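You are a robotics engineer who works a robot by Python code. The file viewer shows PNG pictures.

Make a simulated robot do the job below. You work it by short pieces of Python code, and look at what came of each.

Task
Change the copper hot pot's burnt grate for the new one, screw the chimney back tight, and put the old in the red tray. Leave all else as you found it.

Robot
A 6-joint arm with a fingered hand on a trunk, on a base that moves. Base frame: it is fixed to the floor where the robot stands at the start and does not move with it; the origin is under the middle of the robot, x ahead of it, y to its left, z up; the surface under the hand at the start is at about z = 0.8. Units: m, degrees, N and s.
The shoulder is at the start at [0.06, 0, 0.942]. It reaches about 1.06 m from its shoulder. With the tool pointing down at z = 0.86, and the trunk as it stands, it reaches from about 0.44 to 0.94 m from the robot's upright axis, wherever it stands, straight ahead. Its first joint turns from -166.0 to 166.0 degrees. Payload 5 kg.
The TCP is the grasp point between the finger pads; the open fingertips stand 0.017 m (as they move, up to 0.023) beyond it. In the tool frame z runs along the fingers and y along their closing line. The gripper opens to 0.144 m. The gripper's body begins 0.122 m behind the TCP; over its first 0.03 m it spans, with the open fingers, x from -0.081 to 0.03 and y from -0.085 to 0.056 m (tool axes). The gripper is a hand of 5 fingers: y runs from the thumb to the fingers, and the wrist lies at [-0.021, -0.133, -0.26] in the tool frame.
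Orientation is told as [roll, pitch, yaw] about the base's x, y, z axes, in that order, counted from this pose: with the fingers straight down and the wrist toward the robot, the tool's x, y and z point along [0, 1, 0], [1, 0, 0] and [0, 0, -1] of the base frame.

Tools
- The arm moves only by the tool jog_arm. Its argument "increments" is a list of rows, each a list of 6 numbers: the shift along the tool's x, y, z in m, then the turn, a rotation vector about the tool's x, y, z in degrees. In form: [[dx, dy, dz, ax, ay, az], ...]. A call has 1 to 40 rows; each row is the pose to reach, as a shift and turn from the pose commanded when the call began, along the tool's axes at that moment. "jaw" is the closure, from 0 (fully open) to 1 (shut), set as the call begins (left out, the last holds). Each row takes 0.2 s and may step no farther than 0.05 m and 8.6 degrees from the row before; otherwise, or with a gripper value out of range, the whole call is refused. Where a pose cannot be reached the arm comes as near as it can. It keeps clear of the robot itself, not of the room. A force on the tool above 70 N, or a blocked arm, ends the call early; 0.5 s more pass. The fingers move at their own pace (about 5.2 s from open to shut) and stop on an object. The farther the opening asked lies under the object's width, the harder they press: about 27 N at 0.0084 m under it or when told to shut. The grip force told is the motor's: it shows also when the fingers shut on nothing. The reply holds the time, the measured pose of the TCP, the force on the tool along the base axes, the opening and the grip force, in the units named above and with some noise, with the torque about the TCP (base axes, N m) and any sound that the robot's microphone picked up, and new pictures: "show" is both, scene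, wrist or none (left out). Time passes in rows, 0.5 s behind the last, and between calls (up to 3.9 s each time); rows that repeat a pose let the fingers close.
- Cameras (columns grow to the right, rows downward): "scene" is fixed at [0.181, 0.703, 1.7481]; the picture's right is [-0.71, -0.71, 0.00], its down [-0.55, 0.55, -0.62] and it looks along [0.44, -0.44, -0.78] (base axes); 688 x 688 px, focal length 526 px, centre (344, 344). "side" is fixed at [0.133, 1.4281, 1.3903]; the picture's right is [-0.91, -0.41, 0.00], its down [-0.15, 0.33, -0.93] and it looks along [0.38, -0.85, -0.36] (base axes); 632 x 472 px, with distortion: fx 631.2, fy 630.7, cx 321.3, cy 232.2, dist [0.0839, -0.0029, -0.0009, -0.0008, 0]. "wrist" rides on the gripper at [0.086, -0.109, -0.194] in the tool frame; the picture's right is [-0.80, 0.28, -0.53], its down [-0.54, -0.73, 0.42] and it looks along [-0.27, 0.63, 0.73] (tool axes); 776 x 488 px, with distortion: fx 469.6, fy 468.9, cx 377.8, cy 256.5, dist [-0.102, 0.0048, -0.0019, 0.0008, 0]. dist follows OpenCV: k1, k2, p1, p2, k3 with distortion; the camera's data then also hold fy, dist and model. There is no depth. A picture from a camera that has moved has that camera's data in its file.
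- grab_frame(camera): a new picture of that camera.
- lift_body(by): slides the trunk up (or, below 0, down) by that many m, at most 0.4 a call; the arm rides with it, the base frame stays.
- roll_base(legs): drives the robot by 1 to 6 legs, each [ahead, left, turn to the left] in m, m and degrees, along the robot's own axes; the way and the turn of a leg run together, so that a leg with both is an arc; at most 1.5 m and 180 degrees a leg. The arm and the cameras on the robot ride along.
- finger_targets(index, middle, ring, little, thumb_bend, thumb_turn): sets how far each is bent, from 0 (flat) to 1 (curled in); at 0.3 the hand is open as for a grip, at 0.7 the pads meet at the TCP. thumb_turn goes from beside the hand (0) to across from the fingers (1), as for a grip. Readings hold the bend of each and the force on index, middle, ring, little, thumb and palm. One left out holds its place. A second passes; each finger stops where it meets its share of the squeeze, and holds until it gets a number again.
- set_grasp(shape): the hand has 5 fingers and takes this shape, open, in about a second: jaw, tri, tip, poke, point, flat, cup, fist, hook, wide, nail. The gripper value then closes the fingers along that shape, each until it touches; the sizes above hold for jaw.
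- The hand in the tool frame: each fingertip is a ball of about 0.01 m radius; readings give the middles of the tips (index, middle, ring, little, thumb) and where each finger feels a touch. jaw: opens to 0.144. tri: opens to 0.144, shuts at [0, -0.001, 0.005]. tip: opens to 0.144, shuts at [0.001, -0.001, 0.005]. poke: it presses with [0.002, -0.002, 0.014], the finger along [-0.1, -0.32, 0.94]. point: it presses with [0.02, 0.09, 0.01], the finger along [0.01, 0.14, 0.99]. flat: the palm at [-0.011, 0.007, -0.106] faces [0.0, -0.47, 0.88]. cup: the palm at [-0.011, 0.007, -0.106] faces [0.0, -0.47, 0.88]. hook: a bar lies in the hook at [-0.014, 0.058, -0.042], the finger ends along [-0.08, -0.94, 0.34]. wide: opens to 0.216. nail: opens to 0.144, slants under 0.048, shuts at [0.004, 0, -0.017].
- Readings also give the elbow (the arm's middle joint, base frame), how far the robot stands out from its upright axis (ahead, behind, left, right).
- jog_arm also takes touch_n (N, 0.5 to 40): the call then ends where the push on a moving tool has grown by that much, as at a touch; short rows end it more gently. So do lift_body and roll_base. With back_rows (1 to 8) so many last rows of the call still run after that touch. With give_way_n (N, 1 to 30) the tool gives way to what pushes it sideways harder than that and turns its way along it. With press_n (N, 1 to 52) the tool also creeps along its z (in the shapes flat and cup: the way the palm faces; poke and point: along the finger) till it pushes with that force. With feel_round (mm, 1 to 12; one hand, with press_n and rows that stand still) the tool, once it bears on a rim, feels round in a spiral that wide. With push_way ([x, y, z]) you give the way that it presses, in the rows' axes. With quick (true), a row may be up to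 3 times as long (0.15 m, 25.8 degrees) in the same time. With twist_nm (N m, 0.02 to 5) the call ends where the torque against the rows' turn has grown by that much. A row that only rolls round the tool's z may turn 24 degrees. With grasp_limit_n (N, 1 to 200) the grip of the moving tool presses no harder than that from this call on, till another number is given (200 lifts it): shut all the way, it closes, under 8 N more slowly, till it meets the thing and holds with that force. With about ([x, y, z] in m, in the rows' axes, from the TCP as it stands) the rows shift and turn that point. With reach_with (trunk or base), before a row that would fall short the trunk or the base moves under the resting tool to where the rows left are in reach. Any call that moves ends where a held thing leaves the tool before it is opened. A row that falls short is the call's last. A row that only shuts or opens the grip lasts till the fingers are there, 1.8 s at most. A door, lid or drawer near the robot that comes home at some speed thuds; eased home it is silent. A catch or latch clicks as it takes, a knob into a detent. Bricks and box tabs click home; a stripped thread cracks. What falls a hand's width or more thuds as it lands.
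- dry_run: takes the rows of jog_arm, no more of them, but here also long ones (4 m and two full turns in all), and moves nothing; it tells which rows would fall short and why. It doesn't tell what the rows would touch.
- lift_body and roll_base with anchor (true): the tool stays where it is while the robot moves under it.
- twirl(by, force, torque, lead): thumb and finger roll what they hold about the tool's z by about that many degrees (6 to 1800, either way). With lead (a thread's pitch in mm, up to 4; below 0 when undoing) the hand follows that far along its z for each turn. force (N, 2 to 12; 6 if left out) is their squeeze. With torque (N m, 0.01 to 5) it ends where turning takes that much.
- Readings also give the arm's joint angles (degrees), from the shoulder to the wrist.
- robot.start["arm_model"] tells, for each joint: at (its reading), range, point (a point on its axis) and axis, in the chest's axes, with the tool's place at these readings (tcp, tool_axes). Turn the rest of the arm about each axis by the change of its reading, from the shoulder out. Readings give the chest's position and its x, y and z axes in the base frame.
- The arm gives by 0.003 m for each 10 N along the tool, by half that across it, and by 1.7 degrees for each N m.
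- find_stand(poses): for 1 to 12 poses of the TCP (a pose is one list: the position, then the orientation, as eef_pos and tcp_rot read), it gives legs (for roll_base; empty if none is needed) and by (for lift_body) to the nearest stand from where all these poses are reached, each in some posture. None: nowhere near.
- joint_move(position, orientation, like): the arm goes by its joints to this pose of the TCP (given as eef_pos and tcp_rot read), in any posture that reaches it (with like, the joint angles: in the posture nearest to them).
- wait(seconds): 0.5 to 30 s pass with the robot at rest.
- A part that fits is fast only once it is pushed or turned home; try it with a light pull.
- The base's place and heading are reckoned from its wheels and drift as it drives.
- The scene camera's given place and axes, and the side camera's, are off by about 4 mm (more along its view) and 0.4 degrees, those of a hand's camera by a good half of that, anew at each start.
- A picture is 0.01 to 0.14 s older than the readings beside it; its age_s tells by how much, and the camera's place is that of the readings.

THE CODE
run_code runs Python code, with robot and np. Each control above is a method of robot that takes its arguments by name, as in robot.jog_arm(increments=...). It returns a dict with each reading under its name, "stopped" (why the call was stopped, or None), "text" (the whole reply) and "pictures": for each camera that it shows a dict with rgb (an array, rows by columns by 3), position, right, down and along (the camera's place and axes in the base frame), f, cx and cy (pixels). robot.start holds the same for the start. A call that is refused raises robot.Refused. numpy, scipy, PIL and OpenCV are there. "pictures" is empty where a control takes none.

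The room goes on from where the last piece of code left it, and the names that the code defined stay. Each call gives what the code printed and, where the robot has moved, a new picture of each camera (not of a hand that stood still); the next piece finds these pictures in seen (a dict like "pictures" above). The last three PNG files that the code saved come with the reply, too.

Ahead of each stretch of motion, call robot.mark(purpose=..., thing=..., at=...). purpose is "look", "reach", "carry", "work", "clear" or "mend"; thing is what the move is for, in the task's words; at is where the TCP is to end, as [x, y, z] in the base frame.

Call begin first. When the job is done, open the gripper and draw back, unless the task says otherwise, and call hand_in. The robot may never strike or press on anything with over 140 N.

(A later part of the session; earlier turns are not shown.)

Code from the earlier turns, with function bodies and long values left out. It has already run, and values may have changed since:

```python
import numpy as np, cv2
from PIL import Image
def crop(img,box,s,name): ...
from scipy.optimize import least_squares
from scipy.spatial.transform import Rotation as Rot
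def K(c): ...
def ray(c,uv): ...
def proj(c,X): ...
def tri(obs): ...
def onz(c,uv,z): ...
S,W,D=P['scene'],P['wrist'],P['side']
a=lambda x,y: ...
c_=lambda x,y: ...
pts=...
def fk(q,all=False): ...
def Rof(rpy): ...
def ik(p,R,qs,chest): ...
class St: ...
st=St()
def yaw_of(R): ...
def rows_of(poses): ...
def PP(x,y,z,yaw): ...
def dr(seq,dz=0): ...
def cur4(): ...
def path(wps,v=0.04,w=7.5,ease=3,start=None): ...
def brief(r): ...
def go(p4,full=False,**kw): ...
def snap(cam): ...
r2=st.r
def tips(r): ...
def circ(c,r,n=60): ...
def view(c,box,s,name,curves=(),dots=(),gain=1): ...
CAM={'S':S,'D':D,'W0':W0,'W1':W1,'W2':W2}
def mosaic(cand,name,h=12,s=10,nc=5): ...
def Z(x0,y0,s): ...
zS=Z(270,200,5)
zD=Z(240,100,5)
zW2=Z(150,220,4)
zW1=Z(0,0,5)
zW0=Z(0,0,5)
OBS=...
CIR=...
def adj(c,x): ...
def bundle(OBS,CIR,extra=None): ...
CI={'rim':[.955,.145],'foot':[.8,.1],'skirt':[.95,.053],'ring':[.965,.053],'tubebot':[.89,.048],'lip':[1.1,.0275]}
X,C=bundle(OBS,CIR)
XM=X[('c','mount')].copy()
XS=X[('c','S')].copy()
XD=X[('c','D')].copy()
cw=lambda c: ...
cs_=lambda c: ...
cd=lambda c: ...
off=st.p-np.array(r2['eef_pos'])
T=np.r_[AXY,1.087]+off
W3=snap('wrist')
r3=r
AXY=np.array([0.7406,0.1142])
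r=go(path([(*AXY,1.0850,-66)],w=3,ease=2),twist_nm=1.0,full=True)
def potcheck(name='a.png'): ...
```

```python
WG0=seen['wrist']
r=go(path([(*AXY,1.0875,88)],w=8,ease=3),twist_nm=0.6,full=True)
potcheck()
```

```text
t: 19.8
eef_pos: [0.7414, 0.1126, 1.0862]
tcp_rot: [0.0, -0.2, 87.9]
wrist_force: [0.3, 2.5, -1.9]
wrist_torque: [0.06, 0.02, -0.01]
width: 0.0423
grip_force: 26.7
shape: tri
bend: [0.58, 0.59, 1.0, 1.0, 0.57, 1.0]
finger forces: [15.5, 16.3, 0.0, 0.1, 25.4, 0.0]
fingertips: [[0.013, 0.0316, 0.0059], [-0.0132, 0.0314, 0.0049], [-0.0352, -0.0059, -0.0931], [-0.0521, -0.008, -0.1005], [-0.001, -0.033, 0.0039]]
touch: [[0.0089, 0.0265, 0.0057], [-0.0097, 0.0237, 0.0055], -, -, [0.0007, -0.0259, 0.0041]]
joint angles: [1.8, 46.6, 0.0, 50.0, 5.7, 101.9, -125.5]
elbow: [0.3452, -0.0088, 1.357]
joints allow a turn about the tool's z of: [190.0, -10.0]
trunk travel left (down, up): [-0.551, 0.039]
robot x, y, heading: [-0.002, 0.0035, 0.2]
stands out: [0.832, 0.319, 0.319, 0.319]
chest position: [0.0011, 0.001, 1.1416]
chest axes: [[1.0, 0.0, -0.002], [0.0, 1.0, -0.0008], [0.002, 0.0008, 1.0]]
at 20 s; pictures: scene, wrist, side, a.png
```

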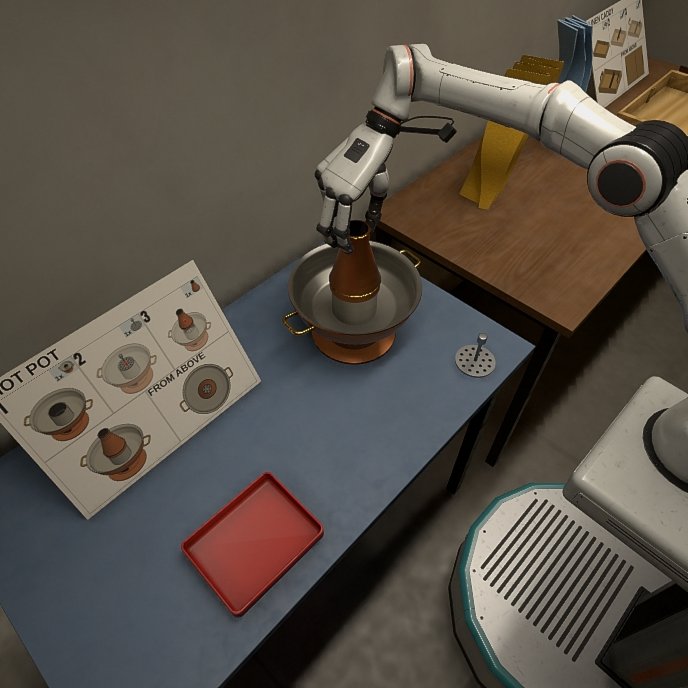

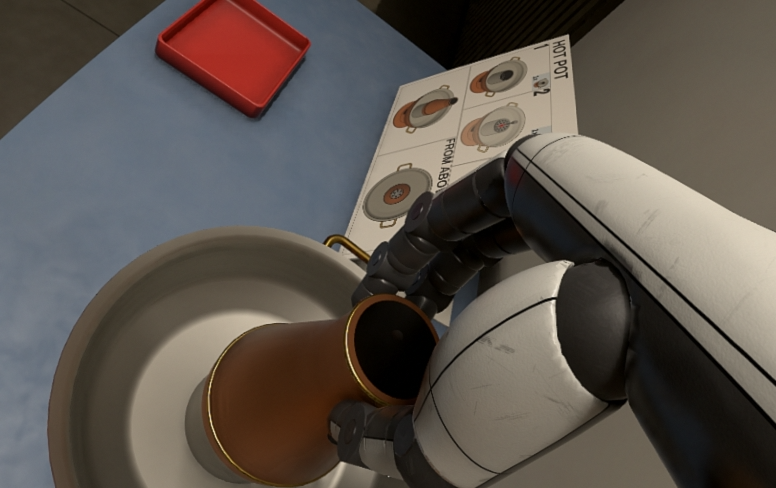

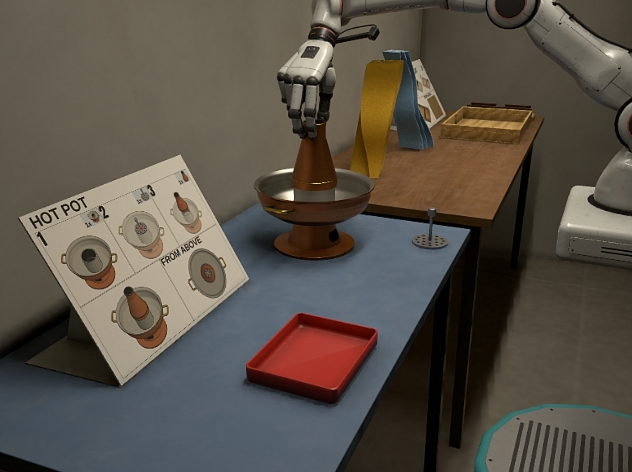

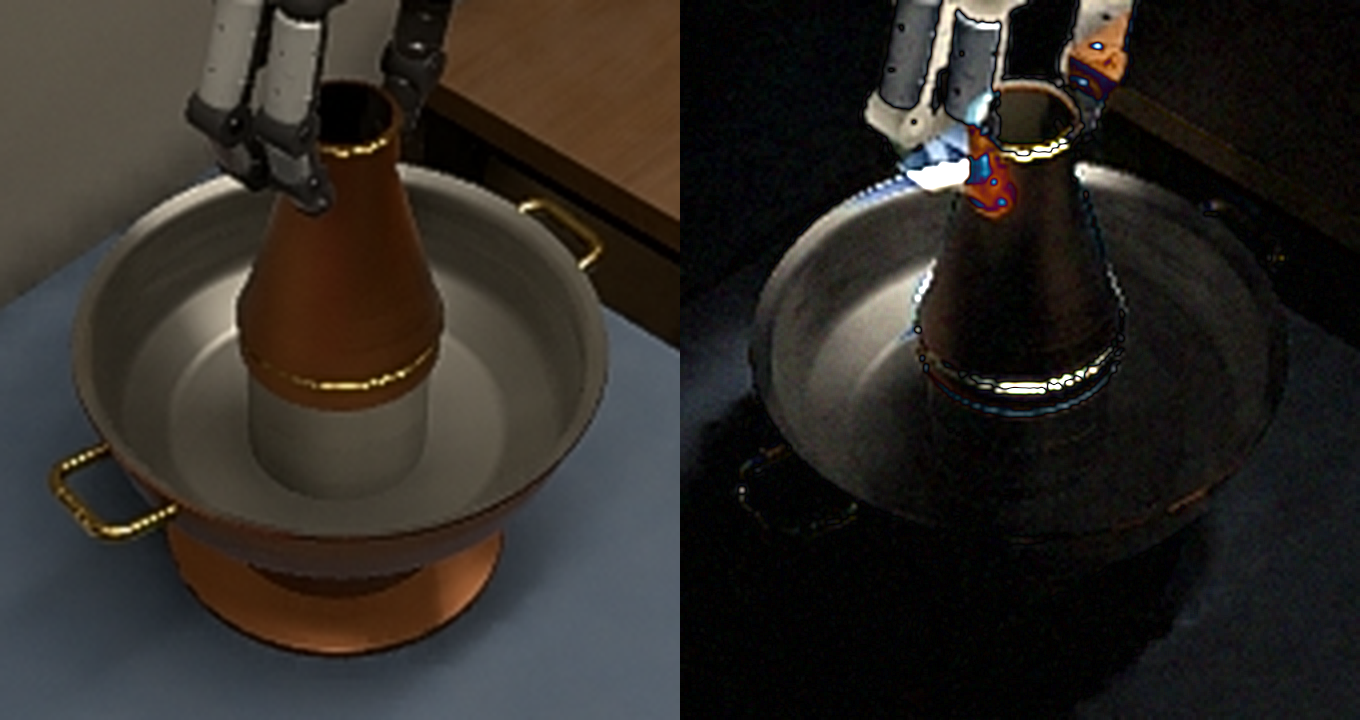

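```python
WG1=seen['wrist'];rG1=st.r
r=go([(*AXY,1.0875+d,88) for d in (.001,.002,.003,.004,.005,.006)],touch_n=4,full=True)
potcheck()
```

```text
t: 20.8
eef_pos: [0.7415, 0.1127, 1.0862]
tcp_rot: [0.1, -0.2, 87.9]
wrist_force: [-0.4, 2.6, 0.2]
wrist_torque: [0.04, -0.02, -0.04]
width: 0.0423
grip_force: 27.0
shape: tri
bend: [0.58, 0.59, 1.0, 1.0, 0.57, 1.0]
finger forces: [17.9, 17.6, 0.0, 0.0, 25.9, 0.0]
fingertips: [[0.0119, 0.0322, 0.0059], [-0.0138, 0.0314, 0.0056], [-0.0352, -0.0059, -0.0931], [-0.0521, -0.008, -0.1005], [0.0001, -0.0339, 0.0041]]
touch: [[0.0096, 0.027, 0.0057], [-0.0099, 0.0241, 0.0065], -, -, [0.0009, -0.026, 0.0046]]
joint angles: [1.8, 46.8, 0.0, 49.7, 5.6, 102.1, -125.5]
elbow: [0.3433, -0.0073, 1.354]
joints allow a turn about the tool's z of: [190.0, -10.0]
trunk travel left (down, up): [-0.551, 0.039]
robot x, y, heading: [-0.002, 0.0035, 0.2]
stands out: [0.832, 0.319, 0.319, 0.319]
chest position: [0.0008, 0.0009, 1.1417]
chest axes: [[1.0, 0.0, -0.0017], [0.0, 1.0, -0.0007], [0.0017, 0.0007, 1.0]]
stopped in row 3: the force on the tool changed by as much as was asked; the commanded pose now lies on the row's line, as far along as the tool got
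at 21 s; pictures: scene, wrist, side, a.png
```

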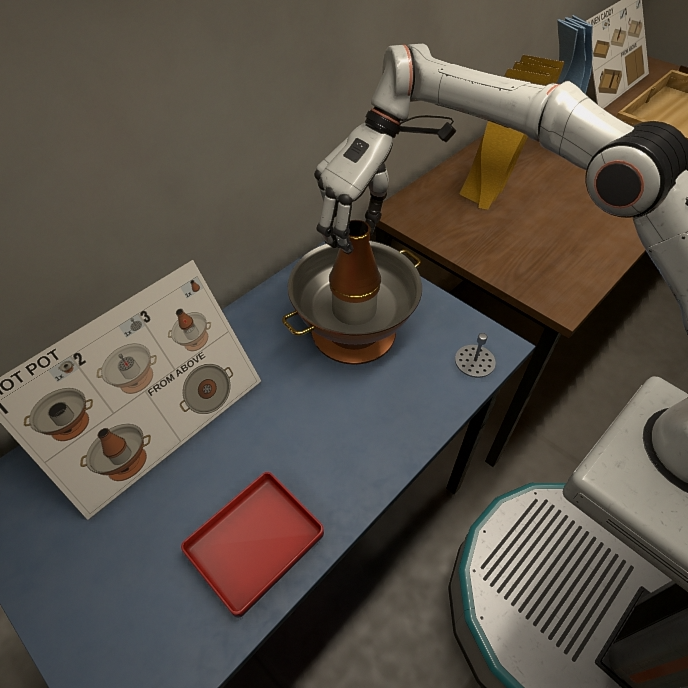

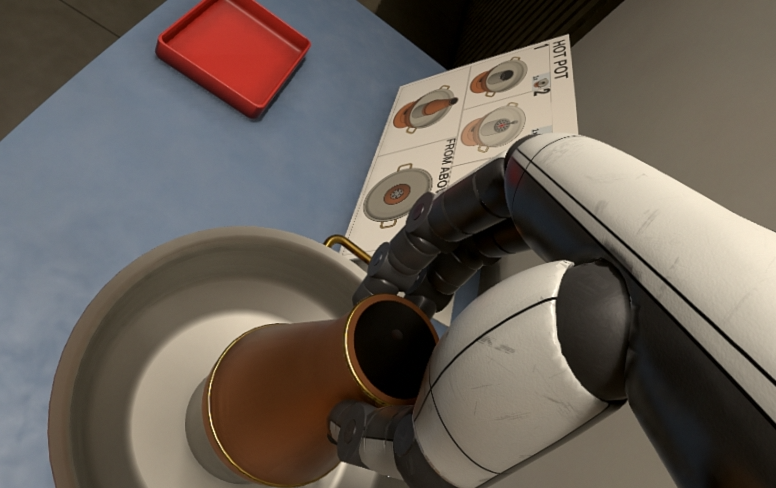

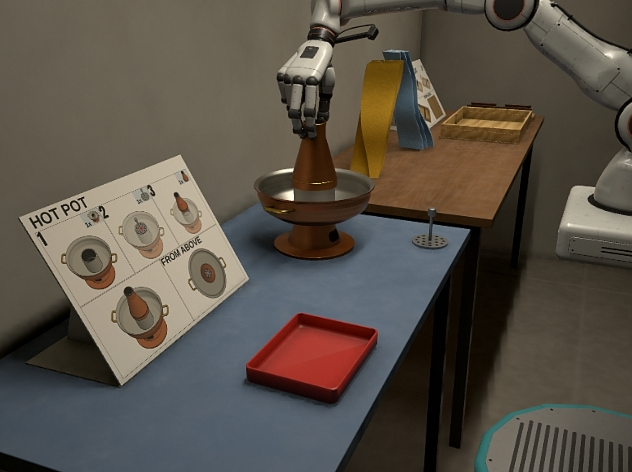

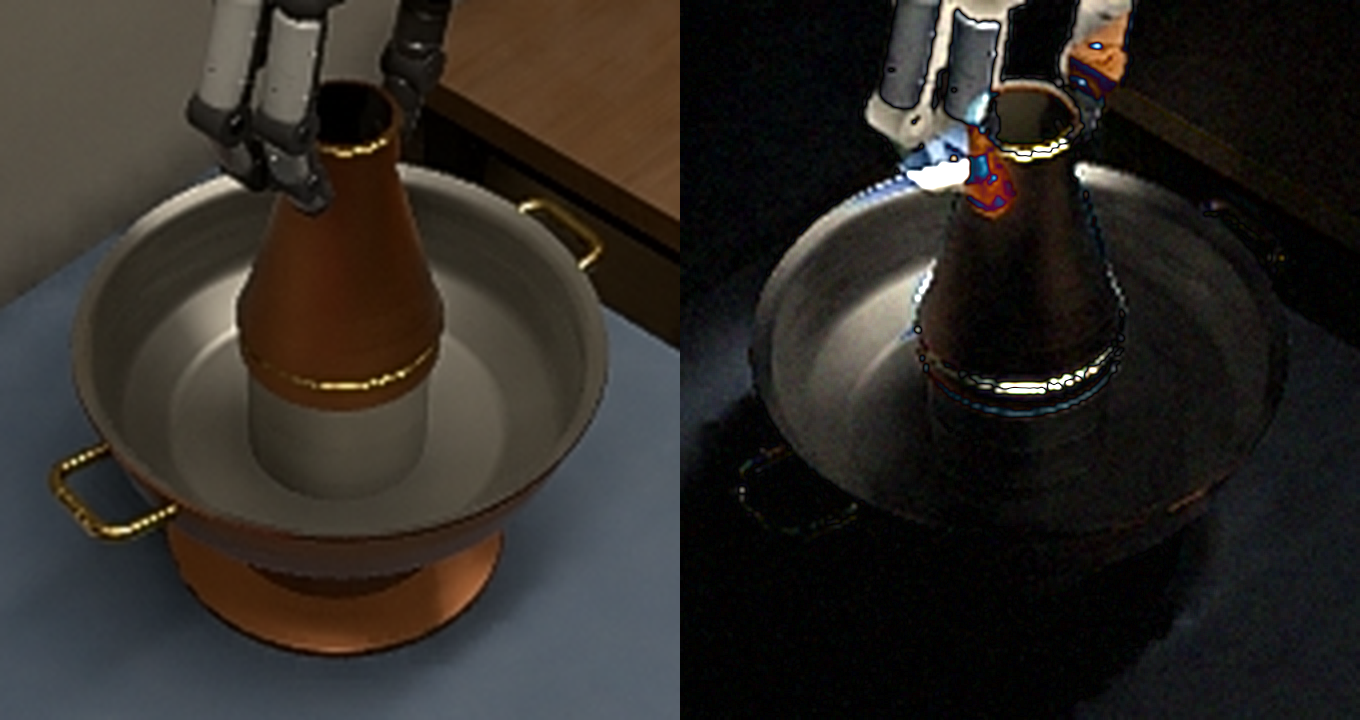

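```python
st.p=np.r_[AXY,1.0863];st.R=Rof([0,0,88])
def regrip(yaw,z=None):
    c=cur4();z=c[2] if z is None else z
    go([c]+path([(c[0],c[1],z,yaw)],w=13 if abs(z-c[2])<1e-9 else 8.3,ease=2),jaw=0.56)
    return go([cur4()],jaw=1.0)
def pull(n=4.5):
    c=cur4();r=go([c+[0,0,d,0] for d in (.001,.002,.003,.004,.005,.006)],touch_n=n)
    if r['stopped']: st.p=np.r_[c[:2],r['eef_pos'][2]];st.R=Rof([0,0,c[3]])
    return r
robot.mark(purpose='work',thing='chimney',at=[0.741,0.114,1.089])
regrip(-88)
r=go(path([(*AXY,1.0888,88)],w=8.3,ease=2),twist_nm=0.5,full=True)
if not r['stopped']: r=pull()
potcheck()
```

```text
t 25.5 | stopped None | eef_pos [0.7417, 0.1149, 1.0874] | tcp_rot [0.3, -0.1, -88.0] | wrist_force [0.6, 1.3, -0.4] | wrist_torque [-0.04, 0.0, -0.03] | width 0.0641 | grip_force 0.1 | finger forces [0.1, 0.1, 0.0, 0.0, 0.0, 0.0] | 
t 27.0 | stopped None | eef_pos [0.742, 0.1149, 1.0872] | tcp_rot [0.1, -0.2, -87.9] | wrist_force [0.2, 0.3, 0.2] | wrist_torque [0.01, 0.02, 0.07] | width 0.0448 | grip_force 26.9 | finger forces [10.2, 11.6, 0.1, 0.0, 23.7, 0.1] | 
t: 32.0
eef_pos: [0.7416, 0.1142, 1.0882]
tcp_rot: [-0.1, -0.1, 88.2]
wrist_force: [4.4, 1.5, -3.3]
wrist_torque: [0.12, -0.06, -0.09]
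width: 0.0431
grip_force: 26.8
shape: tri
bend: [0.58, 0.58, 1.0, 1.0, 0.59, 1.0]
finger forces: [12.3, 16.7, 0.1, 0.0, 24.9, 0.1]
fingertips: [[0.0138, 0.032, 0.0052], [-0.0125, 0.0326, 0.0055], [-0.0354, -0.0057, -0.0927], [-0.0539, -0.0076, -0.1001], [-0.0013, -0.0329, 0.0041]]
touch: [[0.0093, 0.0268, 0.0053], [-0.0086, 0.0259, 0.0052], -, -, [-0.0015, -0.025, 0.0039]]
joint angles: [1.9, 46.3, 0.0, 50.1, 5.6, 102.2, -125.9]
elbow: [0.3434, -0.0105, 1.3576]
joints allow a turn about the tool's z of: [190.0, -10.0]
trunk travel left (down, up): [-0.551, 0.039]
robot x, y, heading: [-0.002, 0.0035, 0.2]
stands out: [0.831, 0.319, 0.319, 0.319]
chest position: [0.0016, 0.0008, 1.1416]
chest axes: [[1.0, 0.0, -0.0024], [0.0, 1.0, -0.0006], [0.0024, 0.0006, 1.0]]
t 33.3 | stopped stopped in row 4: the force on the tool changed by as much as was asked; the commanded pose now lies on the row's line, as far along as the tool got | eef_pos [0.7416, 0.1145, 1.0882] | tcp_rot [0.1, -0.2, 88.1] | wrist_force [3.0, -0.4, -2.9] | wrist_torque [0.07, -0.05, 0.03] | width 0.0431 | grip_force 26.8 | finger forces [12.9, 16.7, 0.1, 0.1, 25.3, 0.0] |
at 33 s; pictures: scene, wrist, side, a.png
```

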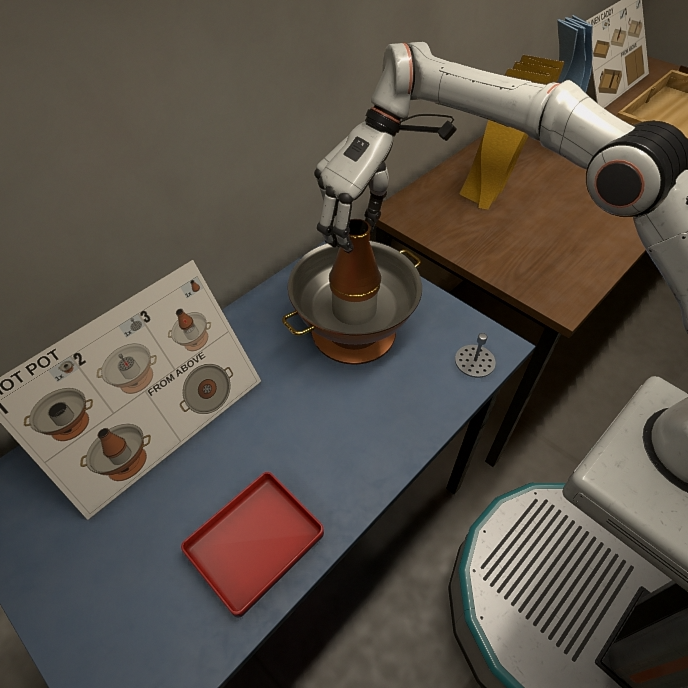

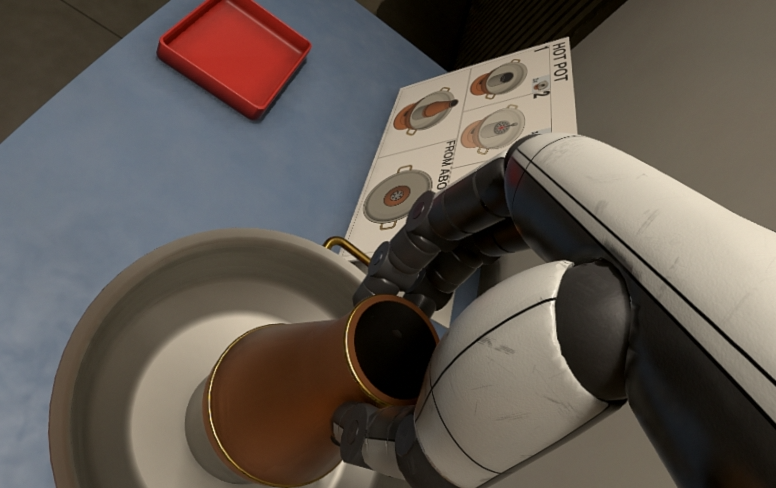

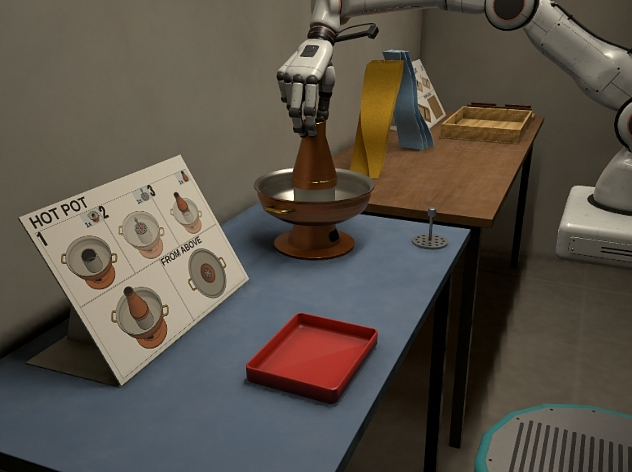

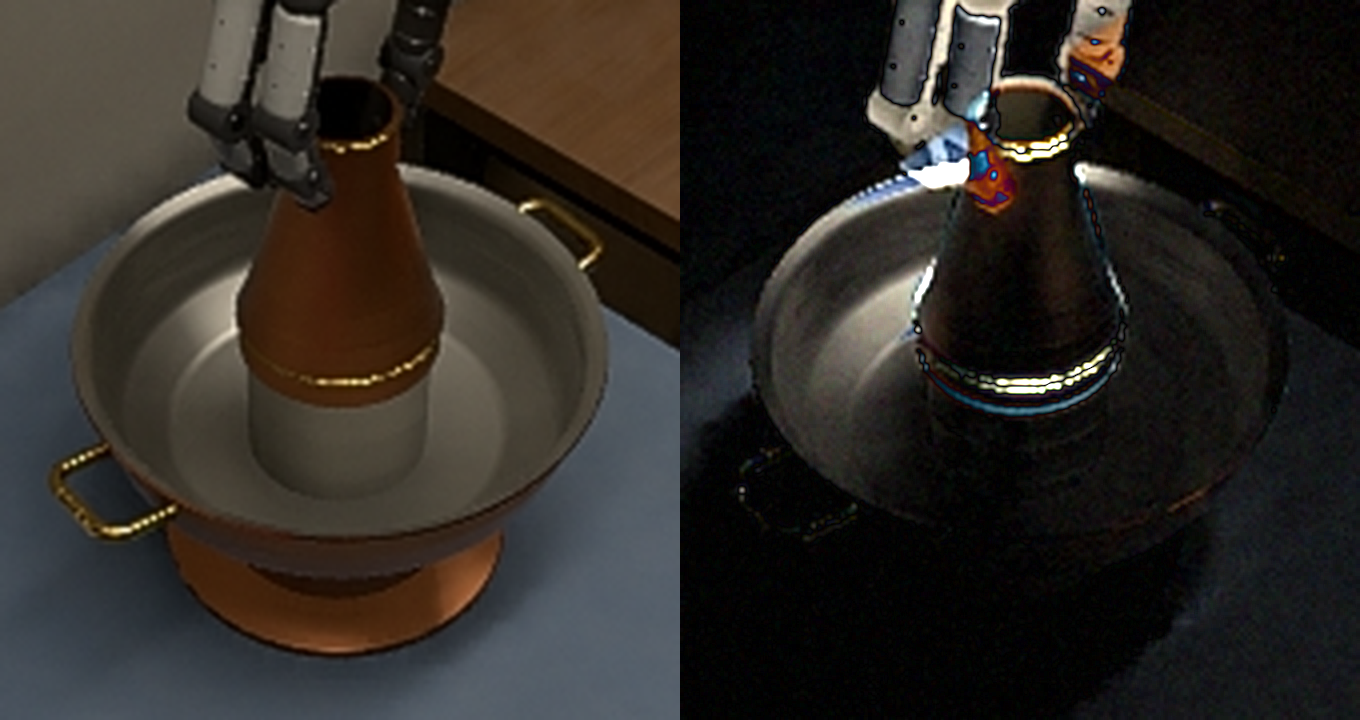

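```python
robot.mark(purpose='work',thing='chimney',at=[0.741,0.114,1.091])
regrip(-88)
AXY=np.array([0.7412,0.1144])
r=go(path([(*AXY,1.0908,88)],w=8.3,ease=2),twist_nm=0.5,full=True)
if not r['stopped']: r=pull()
potcheck()
```

```text
t 37.9 | stopped None | eef_pos [0.74, 0.114, 1.0892] | tcp_rot [0.0, 0.2, -87.9] | wrist_force [0.6, 0.2, 0.4] | wrist_torque [-0.01, 0.03, -0.02] | width 0.0633 | grip_force 0.2 | finger forces [0.1, 0.0, 0.0, 0.0, 0.0, 0.0] | 
t 39.6 | stopped None | eef_pos [0.74, 0.1136, 1.089] | tcp_rot [-0.1, 0.2, -87.8] | wrist_force [0.7, 0.0, 0.2] | wrist_torque [0.02, 0.03, 0.06] | width 0.0436 | grip_force 26.9 | finger forces [10.8, 12.3, 0.0, 0.1, 24.1, 0.0] | 
t: 44.5
eef_pos: [0.7404, 0.1147, 1.0917]
tcp_rot: [-0.3, 0.1, 87.9]
wrist_force: [2.3, 1.6, -1.8]
wrist_torque: [0.05, -0.04, -0.03]
width: 0.0424
grip_force: 26.9
shape: tri
bend: [0.58, 0.59, 1.0, 1.0, 0.58, 1.0]
finger forces: [11.0, 14.8, 0.0, 0.0, 25.0, 0.0]
fingertips: [[0.0117, 0.0305, 0.005], [-0.0133, 0.0307, 0.0061], [-0.0354, -0.0064, -0.0937], [-0.052, -0.008, -0.1001], [-0.0003, -0.0342, 0.0038]]
touch: [[0.0087, 0.0251, 0.0047], [-0.0099, 0.0252, 0.0064], -, -, [-0.0008, -0.0255, 0.0041]]
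joint angles: [1.7, 45.9, 0.0, 50.4, 5.7, 101.6, -125.3]
elbow: [0.3422, -0.0085, 1.3613]
joints allow a turn about the tool's z of: [190.0, -10.0]
trunk travel left (down, up): [-0.551, 0.039]
robot x, y, heading: [-0.002, 0.0035, 0.2]
stands out: [0.83, 0.319, 0.319, 0.319]
chest position: [0.0013, 0.0009, 1.1416]
chest axes: [[1.0, 0.0, -0.0022], [0.0, 1.0, -0.0007], [0.0022, 0.0007, 1.0]]
t 45.9 | stopped stopped in row 4: the force on the tool changed by as much as was asked; the commanded pose now lies on the row's line, as far along as the tool got | eef_pos [0.7405, 0.1145, 1.0917] | tcp_rot [-0.1, 0.0, 88.1] | wrist_force [0.8, 1.5, -0.7] | wrist_torque [0.03, -0.04, -0.03] | width 0.0424 | grip_force 27.0 | finger forces [11.6, 14.9, 0.0, 0.0, 24.7, 0.0] |
at 46 s; pictures: scene, wrist, side, a.png
```

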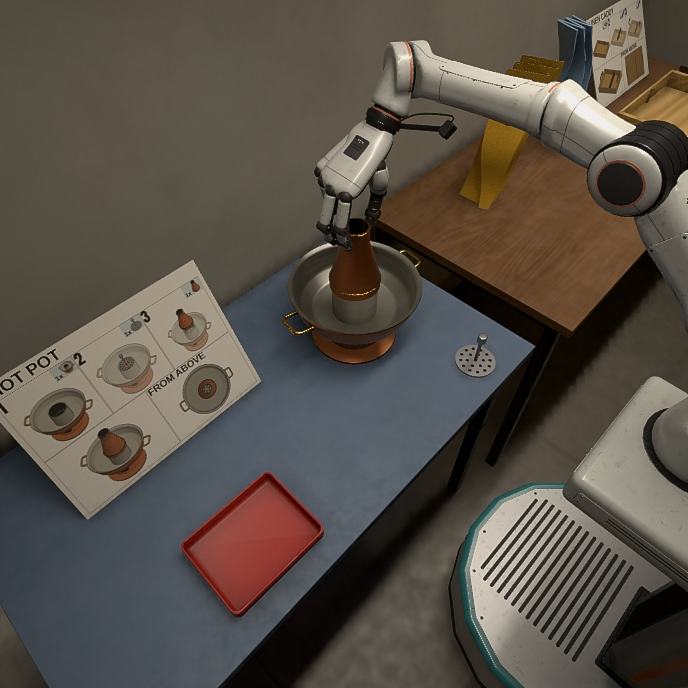

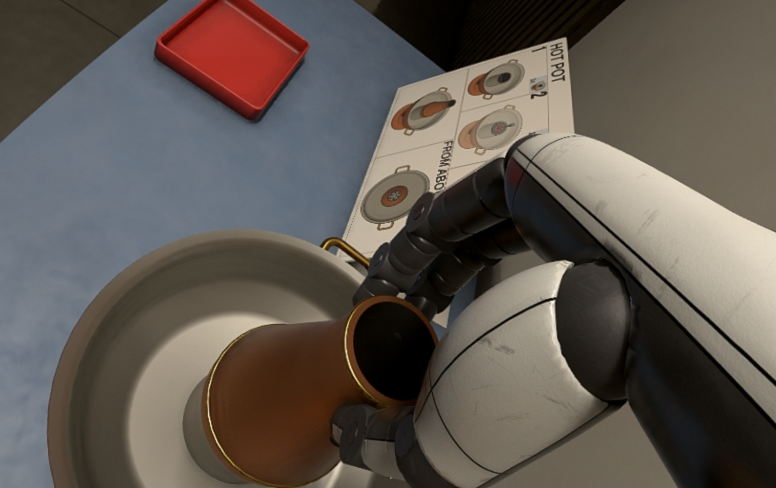

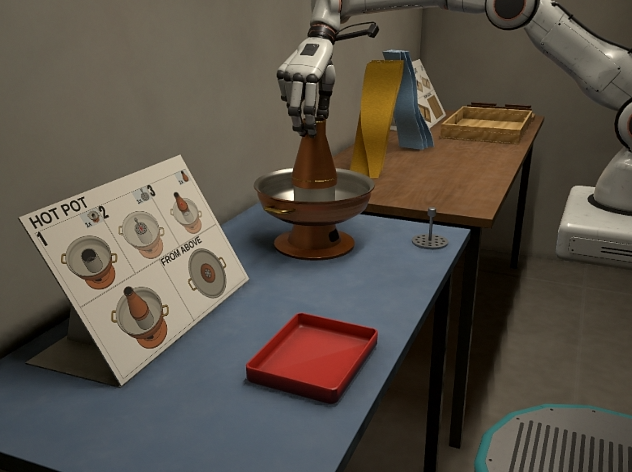

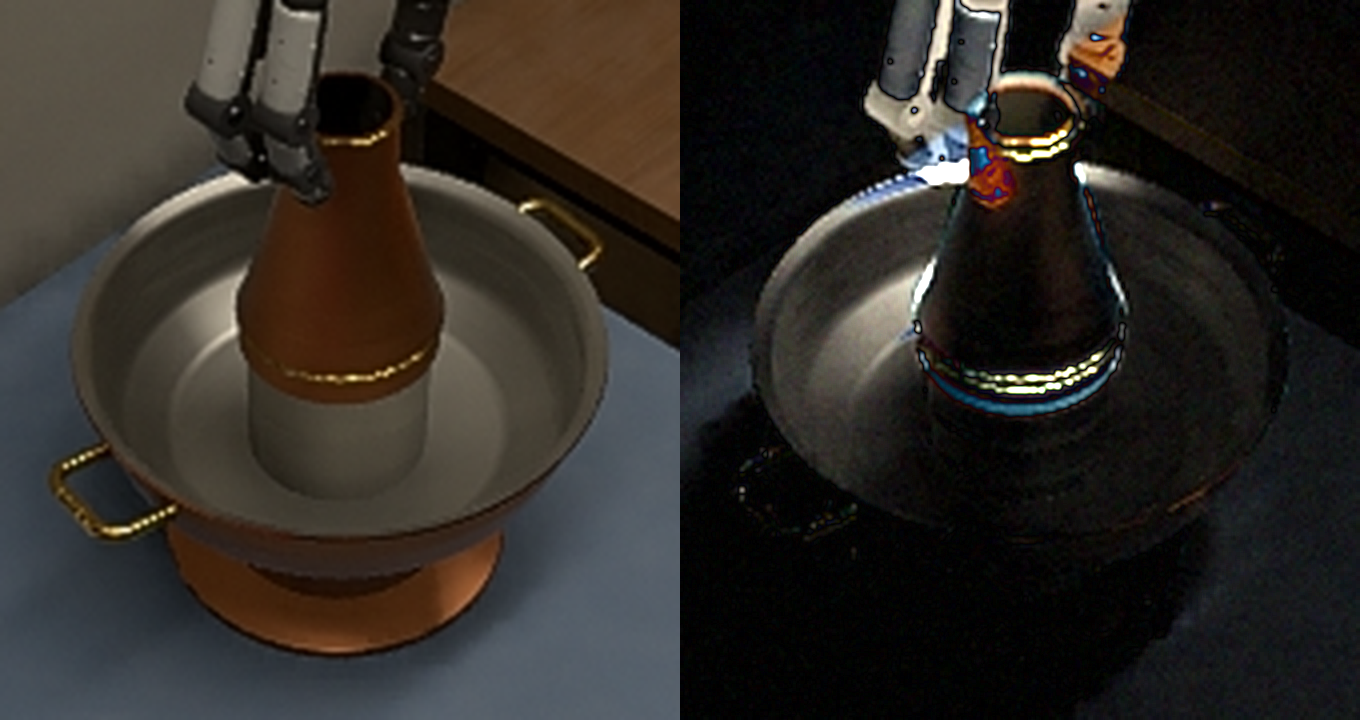

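```python
robot.mark(purpose='work',thing='chimney',at=[0.741,0.114,1.093])
regrip(-88)
r=go(path([(*AXY,st.p[2]+.0025,88)],w=8.3,ease=2),twist_nm=0.5,full=True)
if not r['stopped']: r=pull()
potcheck()
```

```text
t 50.5 | stopped None | eef_pos [0.7427, 0.1149, 1.0919] | tcp_rot [0.2, 0.0, -88.0] | wrist_force [-0.2, -0.4, 0.2] | wrist_torque [0.02, -0.01, 0.02] | width 0.0639 | grip_force 0.0 | finger forces [0.0, 0.1, 0.0, 0.0, 0.0, 0.0] | 
t 52.8 | stopped None | eef_pos [0.7422, 0.1133, 1.0912] | tcp_rot [0.0, -0.1, -87.8] | wrist_force [0.8, -1.2, 2.4] | wrist_torque [-0.05, 0.02, 0.03] | width 0.0421 | grip_force 26.3 | finger forces [13.9, 14.7, 0.0, 0.0, 25.1, 0.1] | 
t: 57.9
eef_pos: [0.7407, 0.114, 1.0925]
tcp_rot: [-0.1, 0.0, 88.1]
wrist_force: [0.4, 0.3, -2.0]
wrist_torque: [0.05, -0.05, -0.03]
width: 0.0417
grip_force: 26.8
shape: tri
bend: [0.59, 0.58, 1.0, 1.0, 0.57, 1.0]
finger forces: [12.7, 14.7, 0.0, 0.1, 26.0, 0.0]
fingertips: [[0.0125, 0.0304, 0.0061], [-0.0114, 0.0324, 0.0061], [-0.0344, -0.0059, -0.093], [-0.0528, -0.0086, -0.1001], [-0.0006, -0.0337, 0.0044]]
touch: [[0.0089, 0.0238, 0.0066], [-0.0095, 0.0248, 0.0064], -, -, [-0.0009, -0.0274, 0.0039]]
joint angles: [1.7, 46.1, 0.0, 49.9, 5.3, 102.4, -125.4]
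elbow: [0.3434, -0.0075, 1.3582]
joints allow a turn about the tool's z of: [190.0, -10.0]
trunk travel left (down, up): [-0.551, 0.039]
robot x, y, heading: [-0.002, 0.0035, 0.2]
stands out: [0.83, 0.319, 0.319, 0.319]
chest position: [0.001, 0.0008, 1.1416]
chest axes: [[1.0, 0.0, -0.0019], [0.0, 1.0, -0.0006], [0.0019, 0.0006, 1.0]]
t 59.3 | stopped None | eef_pos [0.7408, 0.1144, 1.0992] | tcp_rot [0.0, 0.0, 88.0] | wrist_force [-0.6, -0.5, -3.2] | wrist_torque [-0.03, 0.02, 0.01] | width 0.0417 | grip_force 27.6 | finger forces [12.8, 14.5, 0.0, 0.1, 26.1, 0.0] |
at 59 s; pictures: scene, wrist, side, a.png
```

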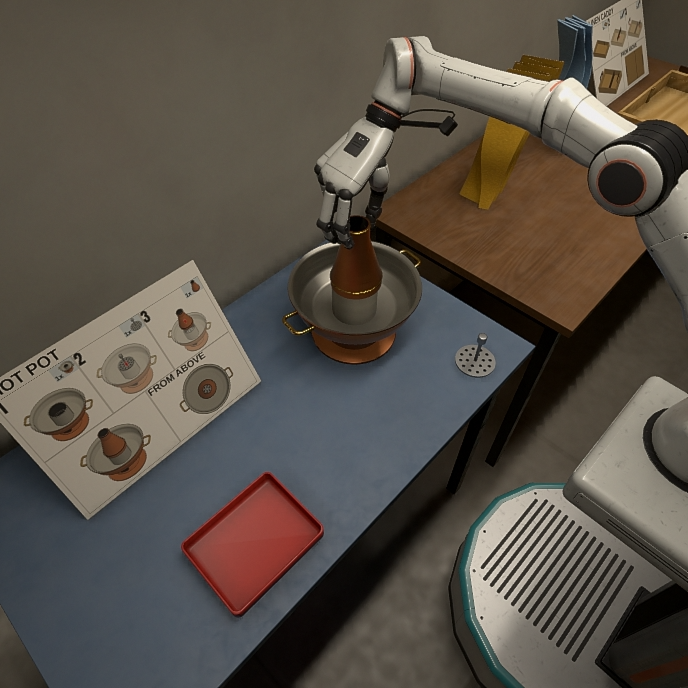

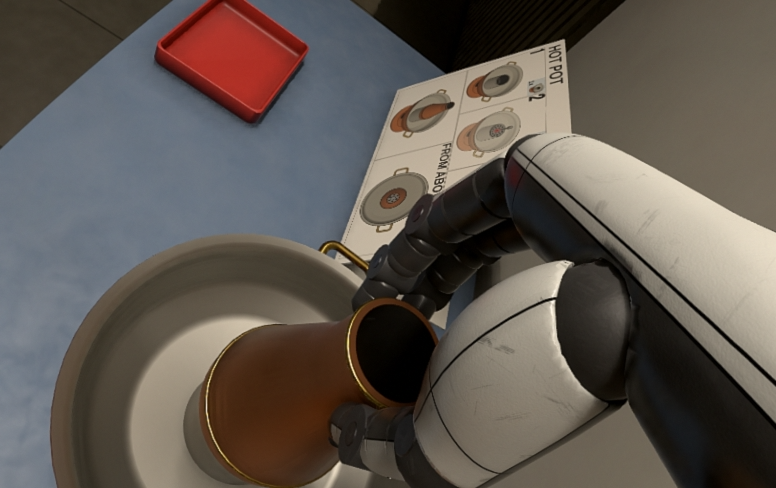

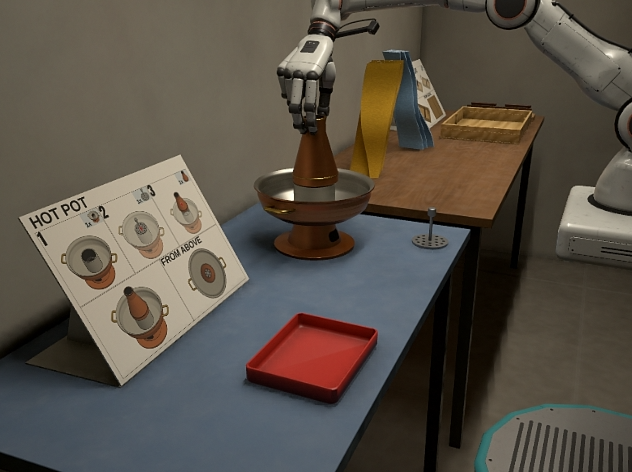

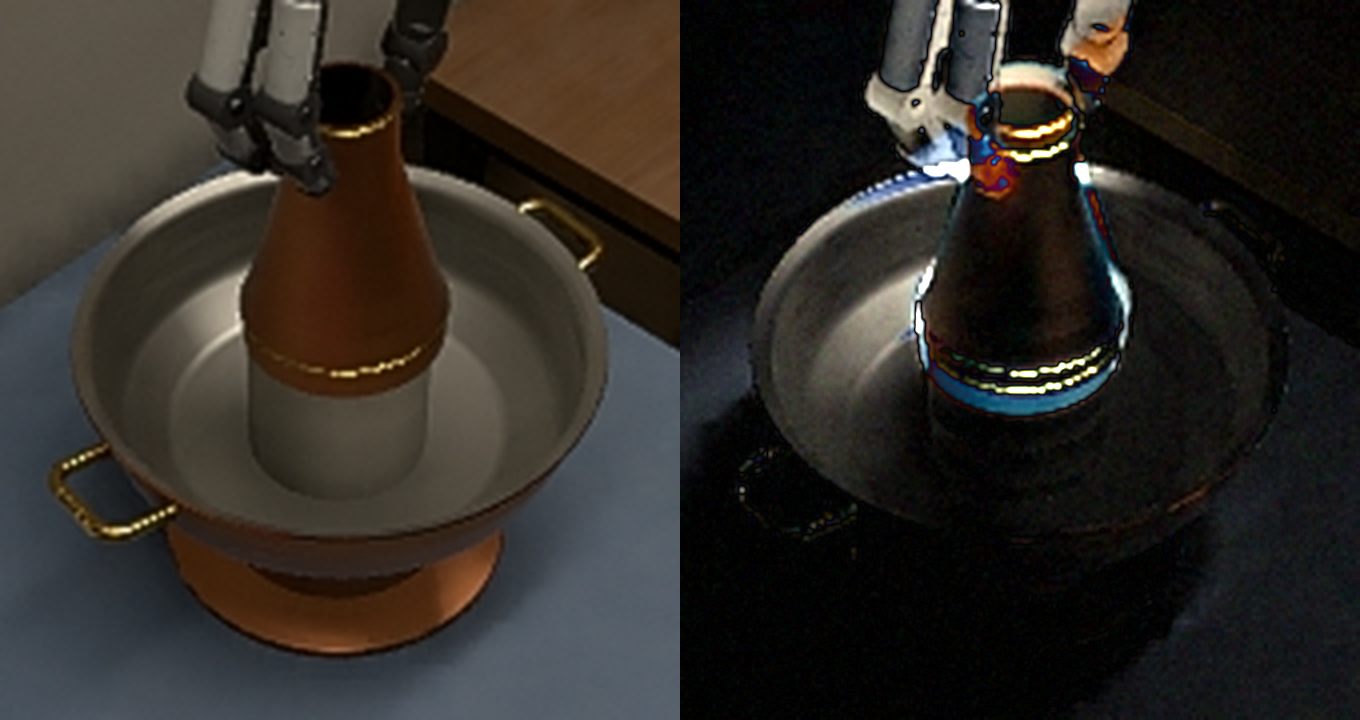

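```python
WFREE=seen['wrist'];rFREE=st.r
PARK=np.array([0.52,0.31])
robot.mark(purpose='carry',thing='chimney',at=[0.52,0.31,0.932])
p=path([(*AXY,1.15,82),(*AXY,1.19,75),(.60,.24,1.19,65),(*PARK,1.14,60),(*PARK,1.02,60),(*PARK,0.946,60)],v=0.03,ease=4)
print(np.array(p))
t=robot.dry_run(increments=rows_of([PP(*x) for x in p]))['text'];print(t)
if t.startswith('every'): r=go(p,full=True)
```

```text
[[ 0.7412  0.1144  1.1076 87.1022]
 [ 0.7412  0.1144  1.1224 85.2625]
 [ 0.7412  0.1144  1.1446 82.3448]
 [ 0.7404  0.1151  1.174  77.7417]
 [ 0.7207  0.1326  1.1857 74.2934]
 [ 0.6987  0.1522  1.189  72.1692]
 [ 0.6766  0.1718  1.19   70.4343]
 [ 0.6545  0.1915  1.1897 68.8658]
 [ 0.6324  0.2111  1.1879 67.3242]
 [ 0.6104  0.2306  1.1844 65.8141]
 [ 0.5887  0.2498  1.1784 64.3543]
 [ 0.5676  0.2684  1.1694 62.9779]
 [ 0.5478  0.2856  1.1558 61.7403]
 [ 0.532   0.2995  1.1352 60.7488]
 [ 0.5226  0.3077  1.1085 60.1647]
 [ 0.52    0.31    1.0792 60.    ]
 [ 0.52    0.31    1.0496 60.    ]
 [ 0.52    0.31    1.02   60.    ]
 [ 0.52    0.31    0.9904 60.    ]
 [ 0.52    0.31    0.9682 60.    ]
 [ 0.52    0.31    0.9534 60.    ]
 [ 0.52    0.31    0.946  60.    ]]
every row is in reach
fingertips at the last pose, as now bent (base frame): [[0.525, 0.342, 0.94], [0.546, 0.332, 0.94], [0.547, 0.287, 1.039], [0.562, 0.277, 1.046], [0.504, 0.28, 0.942]]
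t: 64.2
eef_pos: [0.5198, 0.3095, 0.9451]
tcp_rot: [-0.1, 0.1, 59.9]
wrist_force: [-0.2, 0.8, -2.0]
wrist_torque: [0.0, 0.0, -0.01]
width: 0.0411
grip_force: 26.9
shape: tri
bend: [0.58, 0.58, 1.0, 1.0, 0.57, 1.0]
finger forces: [11.7, 13.8, 0.1, 0.1, 25.0, 0.0]
fingertips: [[0.0126, 0.0299, 0.0063], [-0.0114, 0.0324, 0.0061], [-0.0344, -0.0059, -0.093], [-0.0528, -0.0086, -0.1001], [-0.0003, -0.0344, 0.0045]]
touch: [[0.0097, 0.0231, 0.0064], [-0.0099, 0.0257, 0.0058], -, -, [-0.0006, -0.0256, 0.0039]]
joint angles: [-24.2, 15.8, 0.0, 119.7, 51.8, 27.9, -93.6]
elbow: [0.1822, 0.053, 1.4721]
joints allow a turn about the tool's z of: [10.0, -90.0]
trunk travel left (down, up): [-0.551, 0.039]
robot x, y, heading: [-0.002, 0.0035, 0.2]
stands out: [0.613, 0.319, 0.384, 0.319]
chest position: [0.002, 0.0014, 1.1419]
chest axes: [[1.0, 0.0, -0.0009], [0.0, 1.0, -0.0011], [0.0009, 0.0011, 1.0]]
at 64 s; pictures: scene, wrist, side
```

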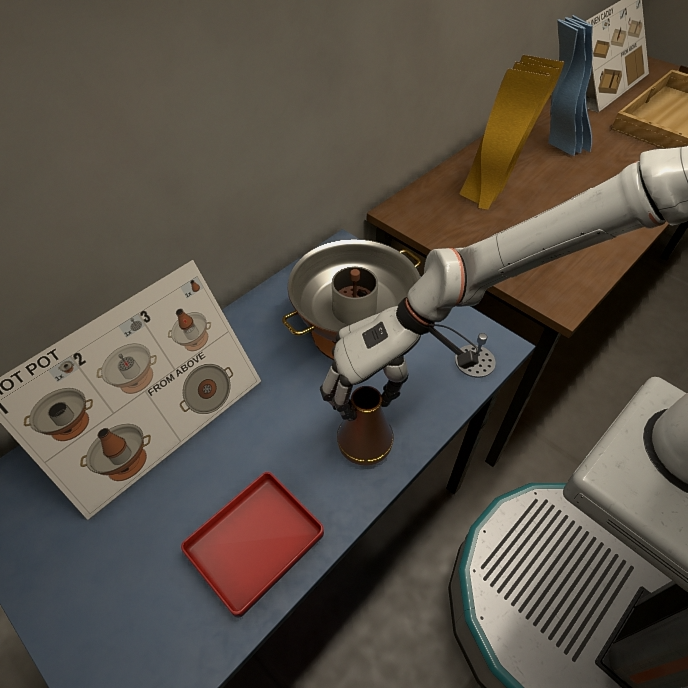

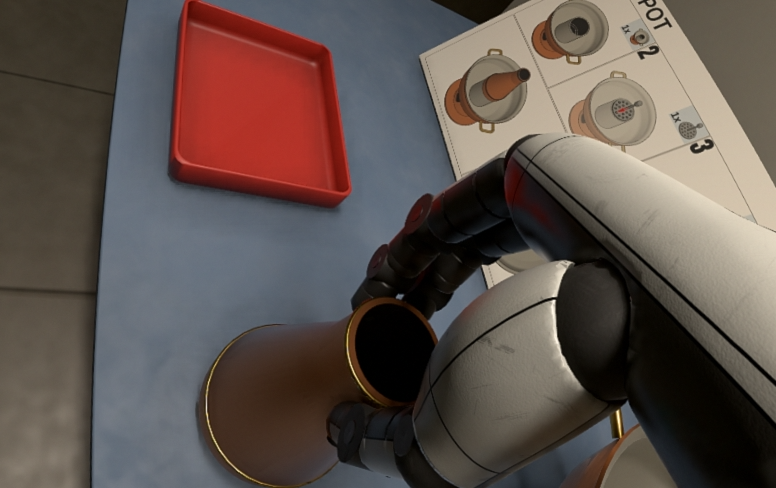

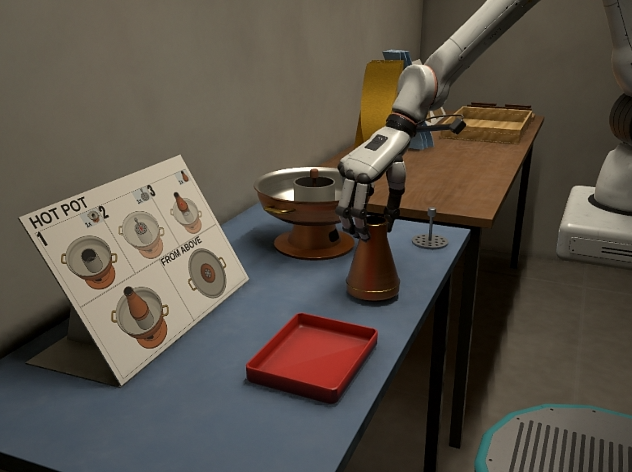

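```python
def down(z,n=2.5,step=.003,**kw):
    c=cur4();N=int(np.ceil((c[2]-z)/step))
    r=go([np.r_[c[:2],zz,c[3]] for zz in np.linspace(c[2],z,N+1)[1:]],touch_n=n,**kw)
    if r['stopped']: st.p=np.r_[c[:2],r['eef_pos'][2]];st.R=Rof([0,0,c[3]])
    return r
r=down(0.922,3);rPARK=r
S4=snap('scene');D4=snap('side')
view(cs_(S4),(320,250,390,330),12,'a.png',[circ([.7397,.1142,.965],.049)],[],1.4)
view(cd(D4),(280,150,350,215),14,'b.png',[circ([.7397,.1142,.965],.049)],[],1.4)
```

```text
t 66.0 | stopped stopped in row 6: the force on the tool changed by as much as was asked; the commanded pose now lies on the row's line, as far along as the tool got | eef_pos [0.52, 0.3113, 0.9328] | tcp_rot [-0.1, 0.1, 59.9] | wrist_force [-0.1, 1.7, -1.9] | wrist_torque [0.01, -0.01, 0.02] | width 0.0411 | grip_force 27.3 | finger forces [11.8, 13.9, 0.1, 0.0, 25.2, 0.0] |
at 66 s; pictures: scene, wrist, side, a.png, b.png
```

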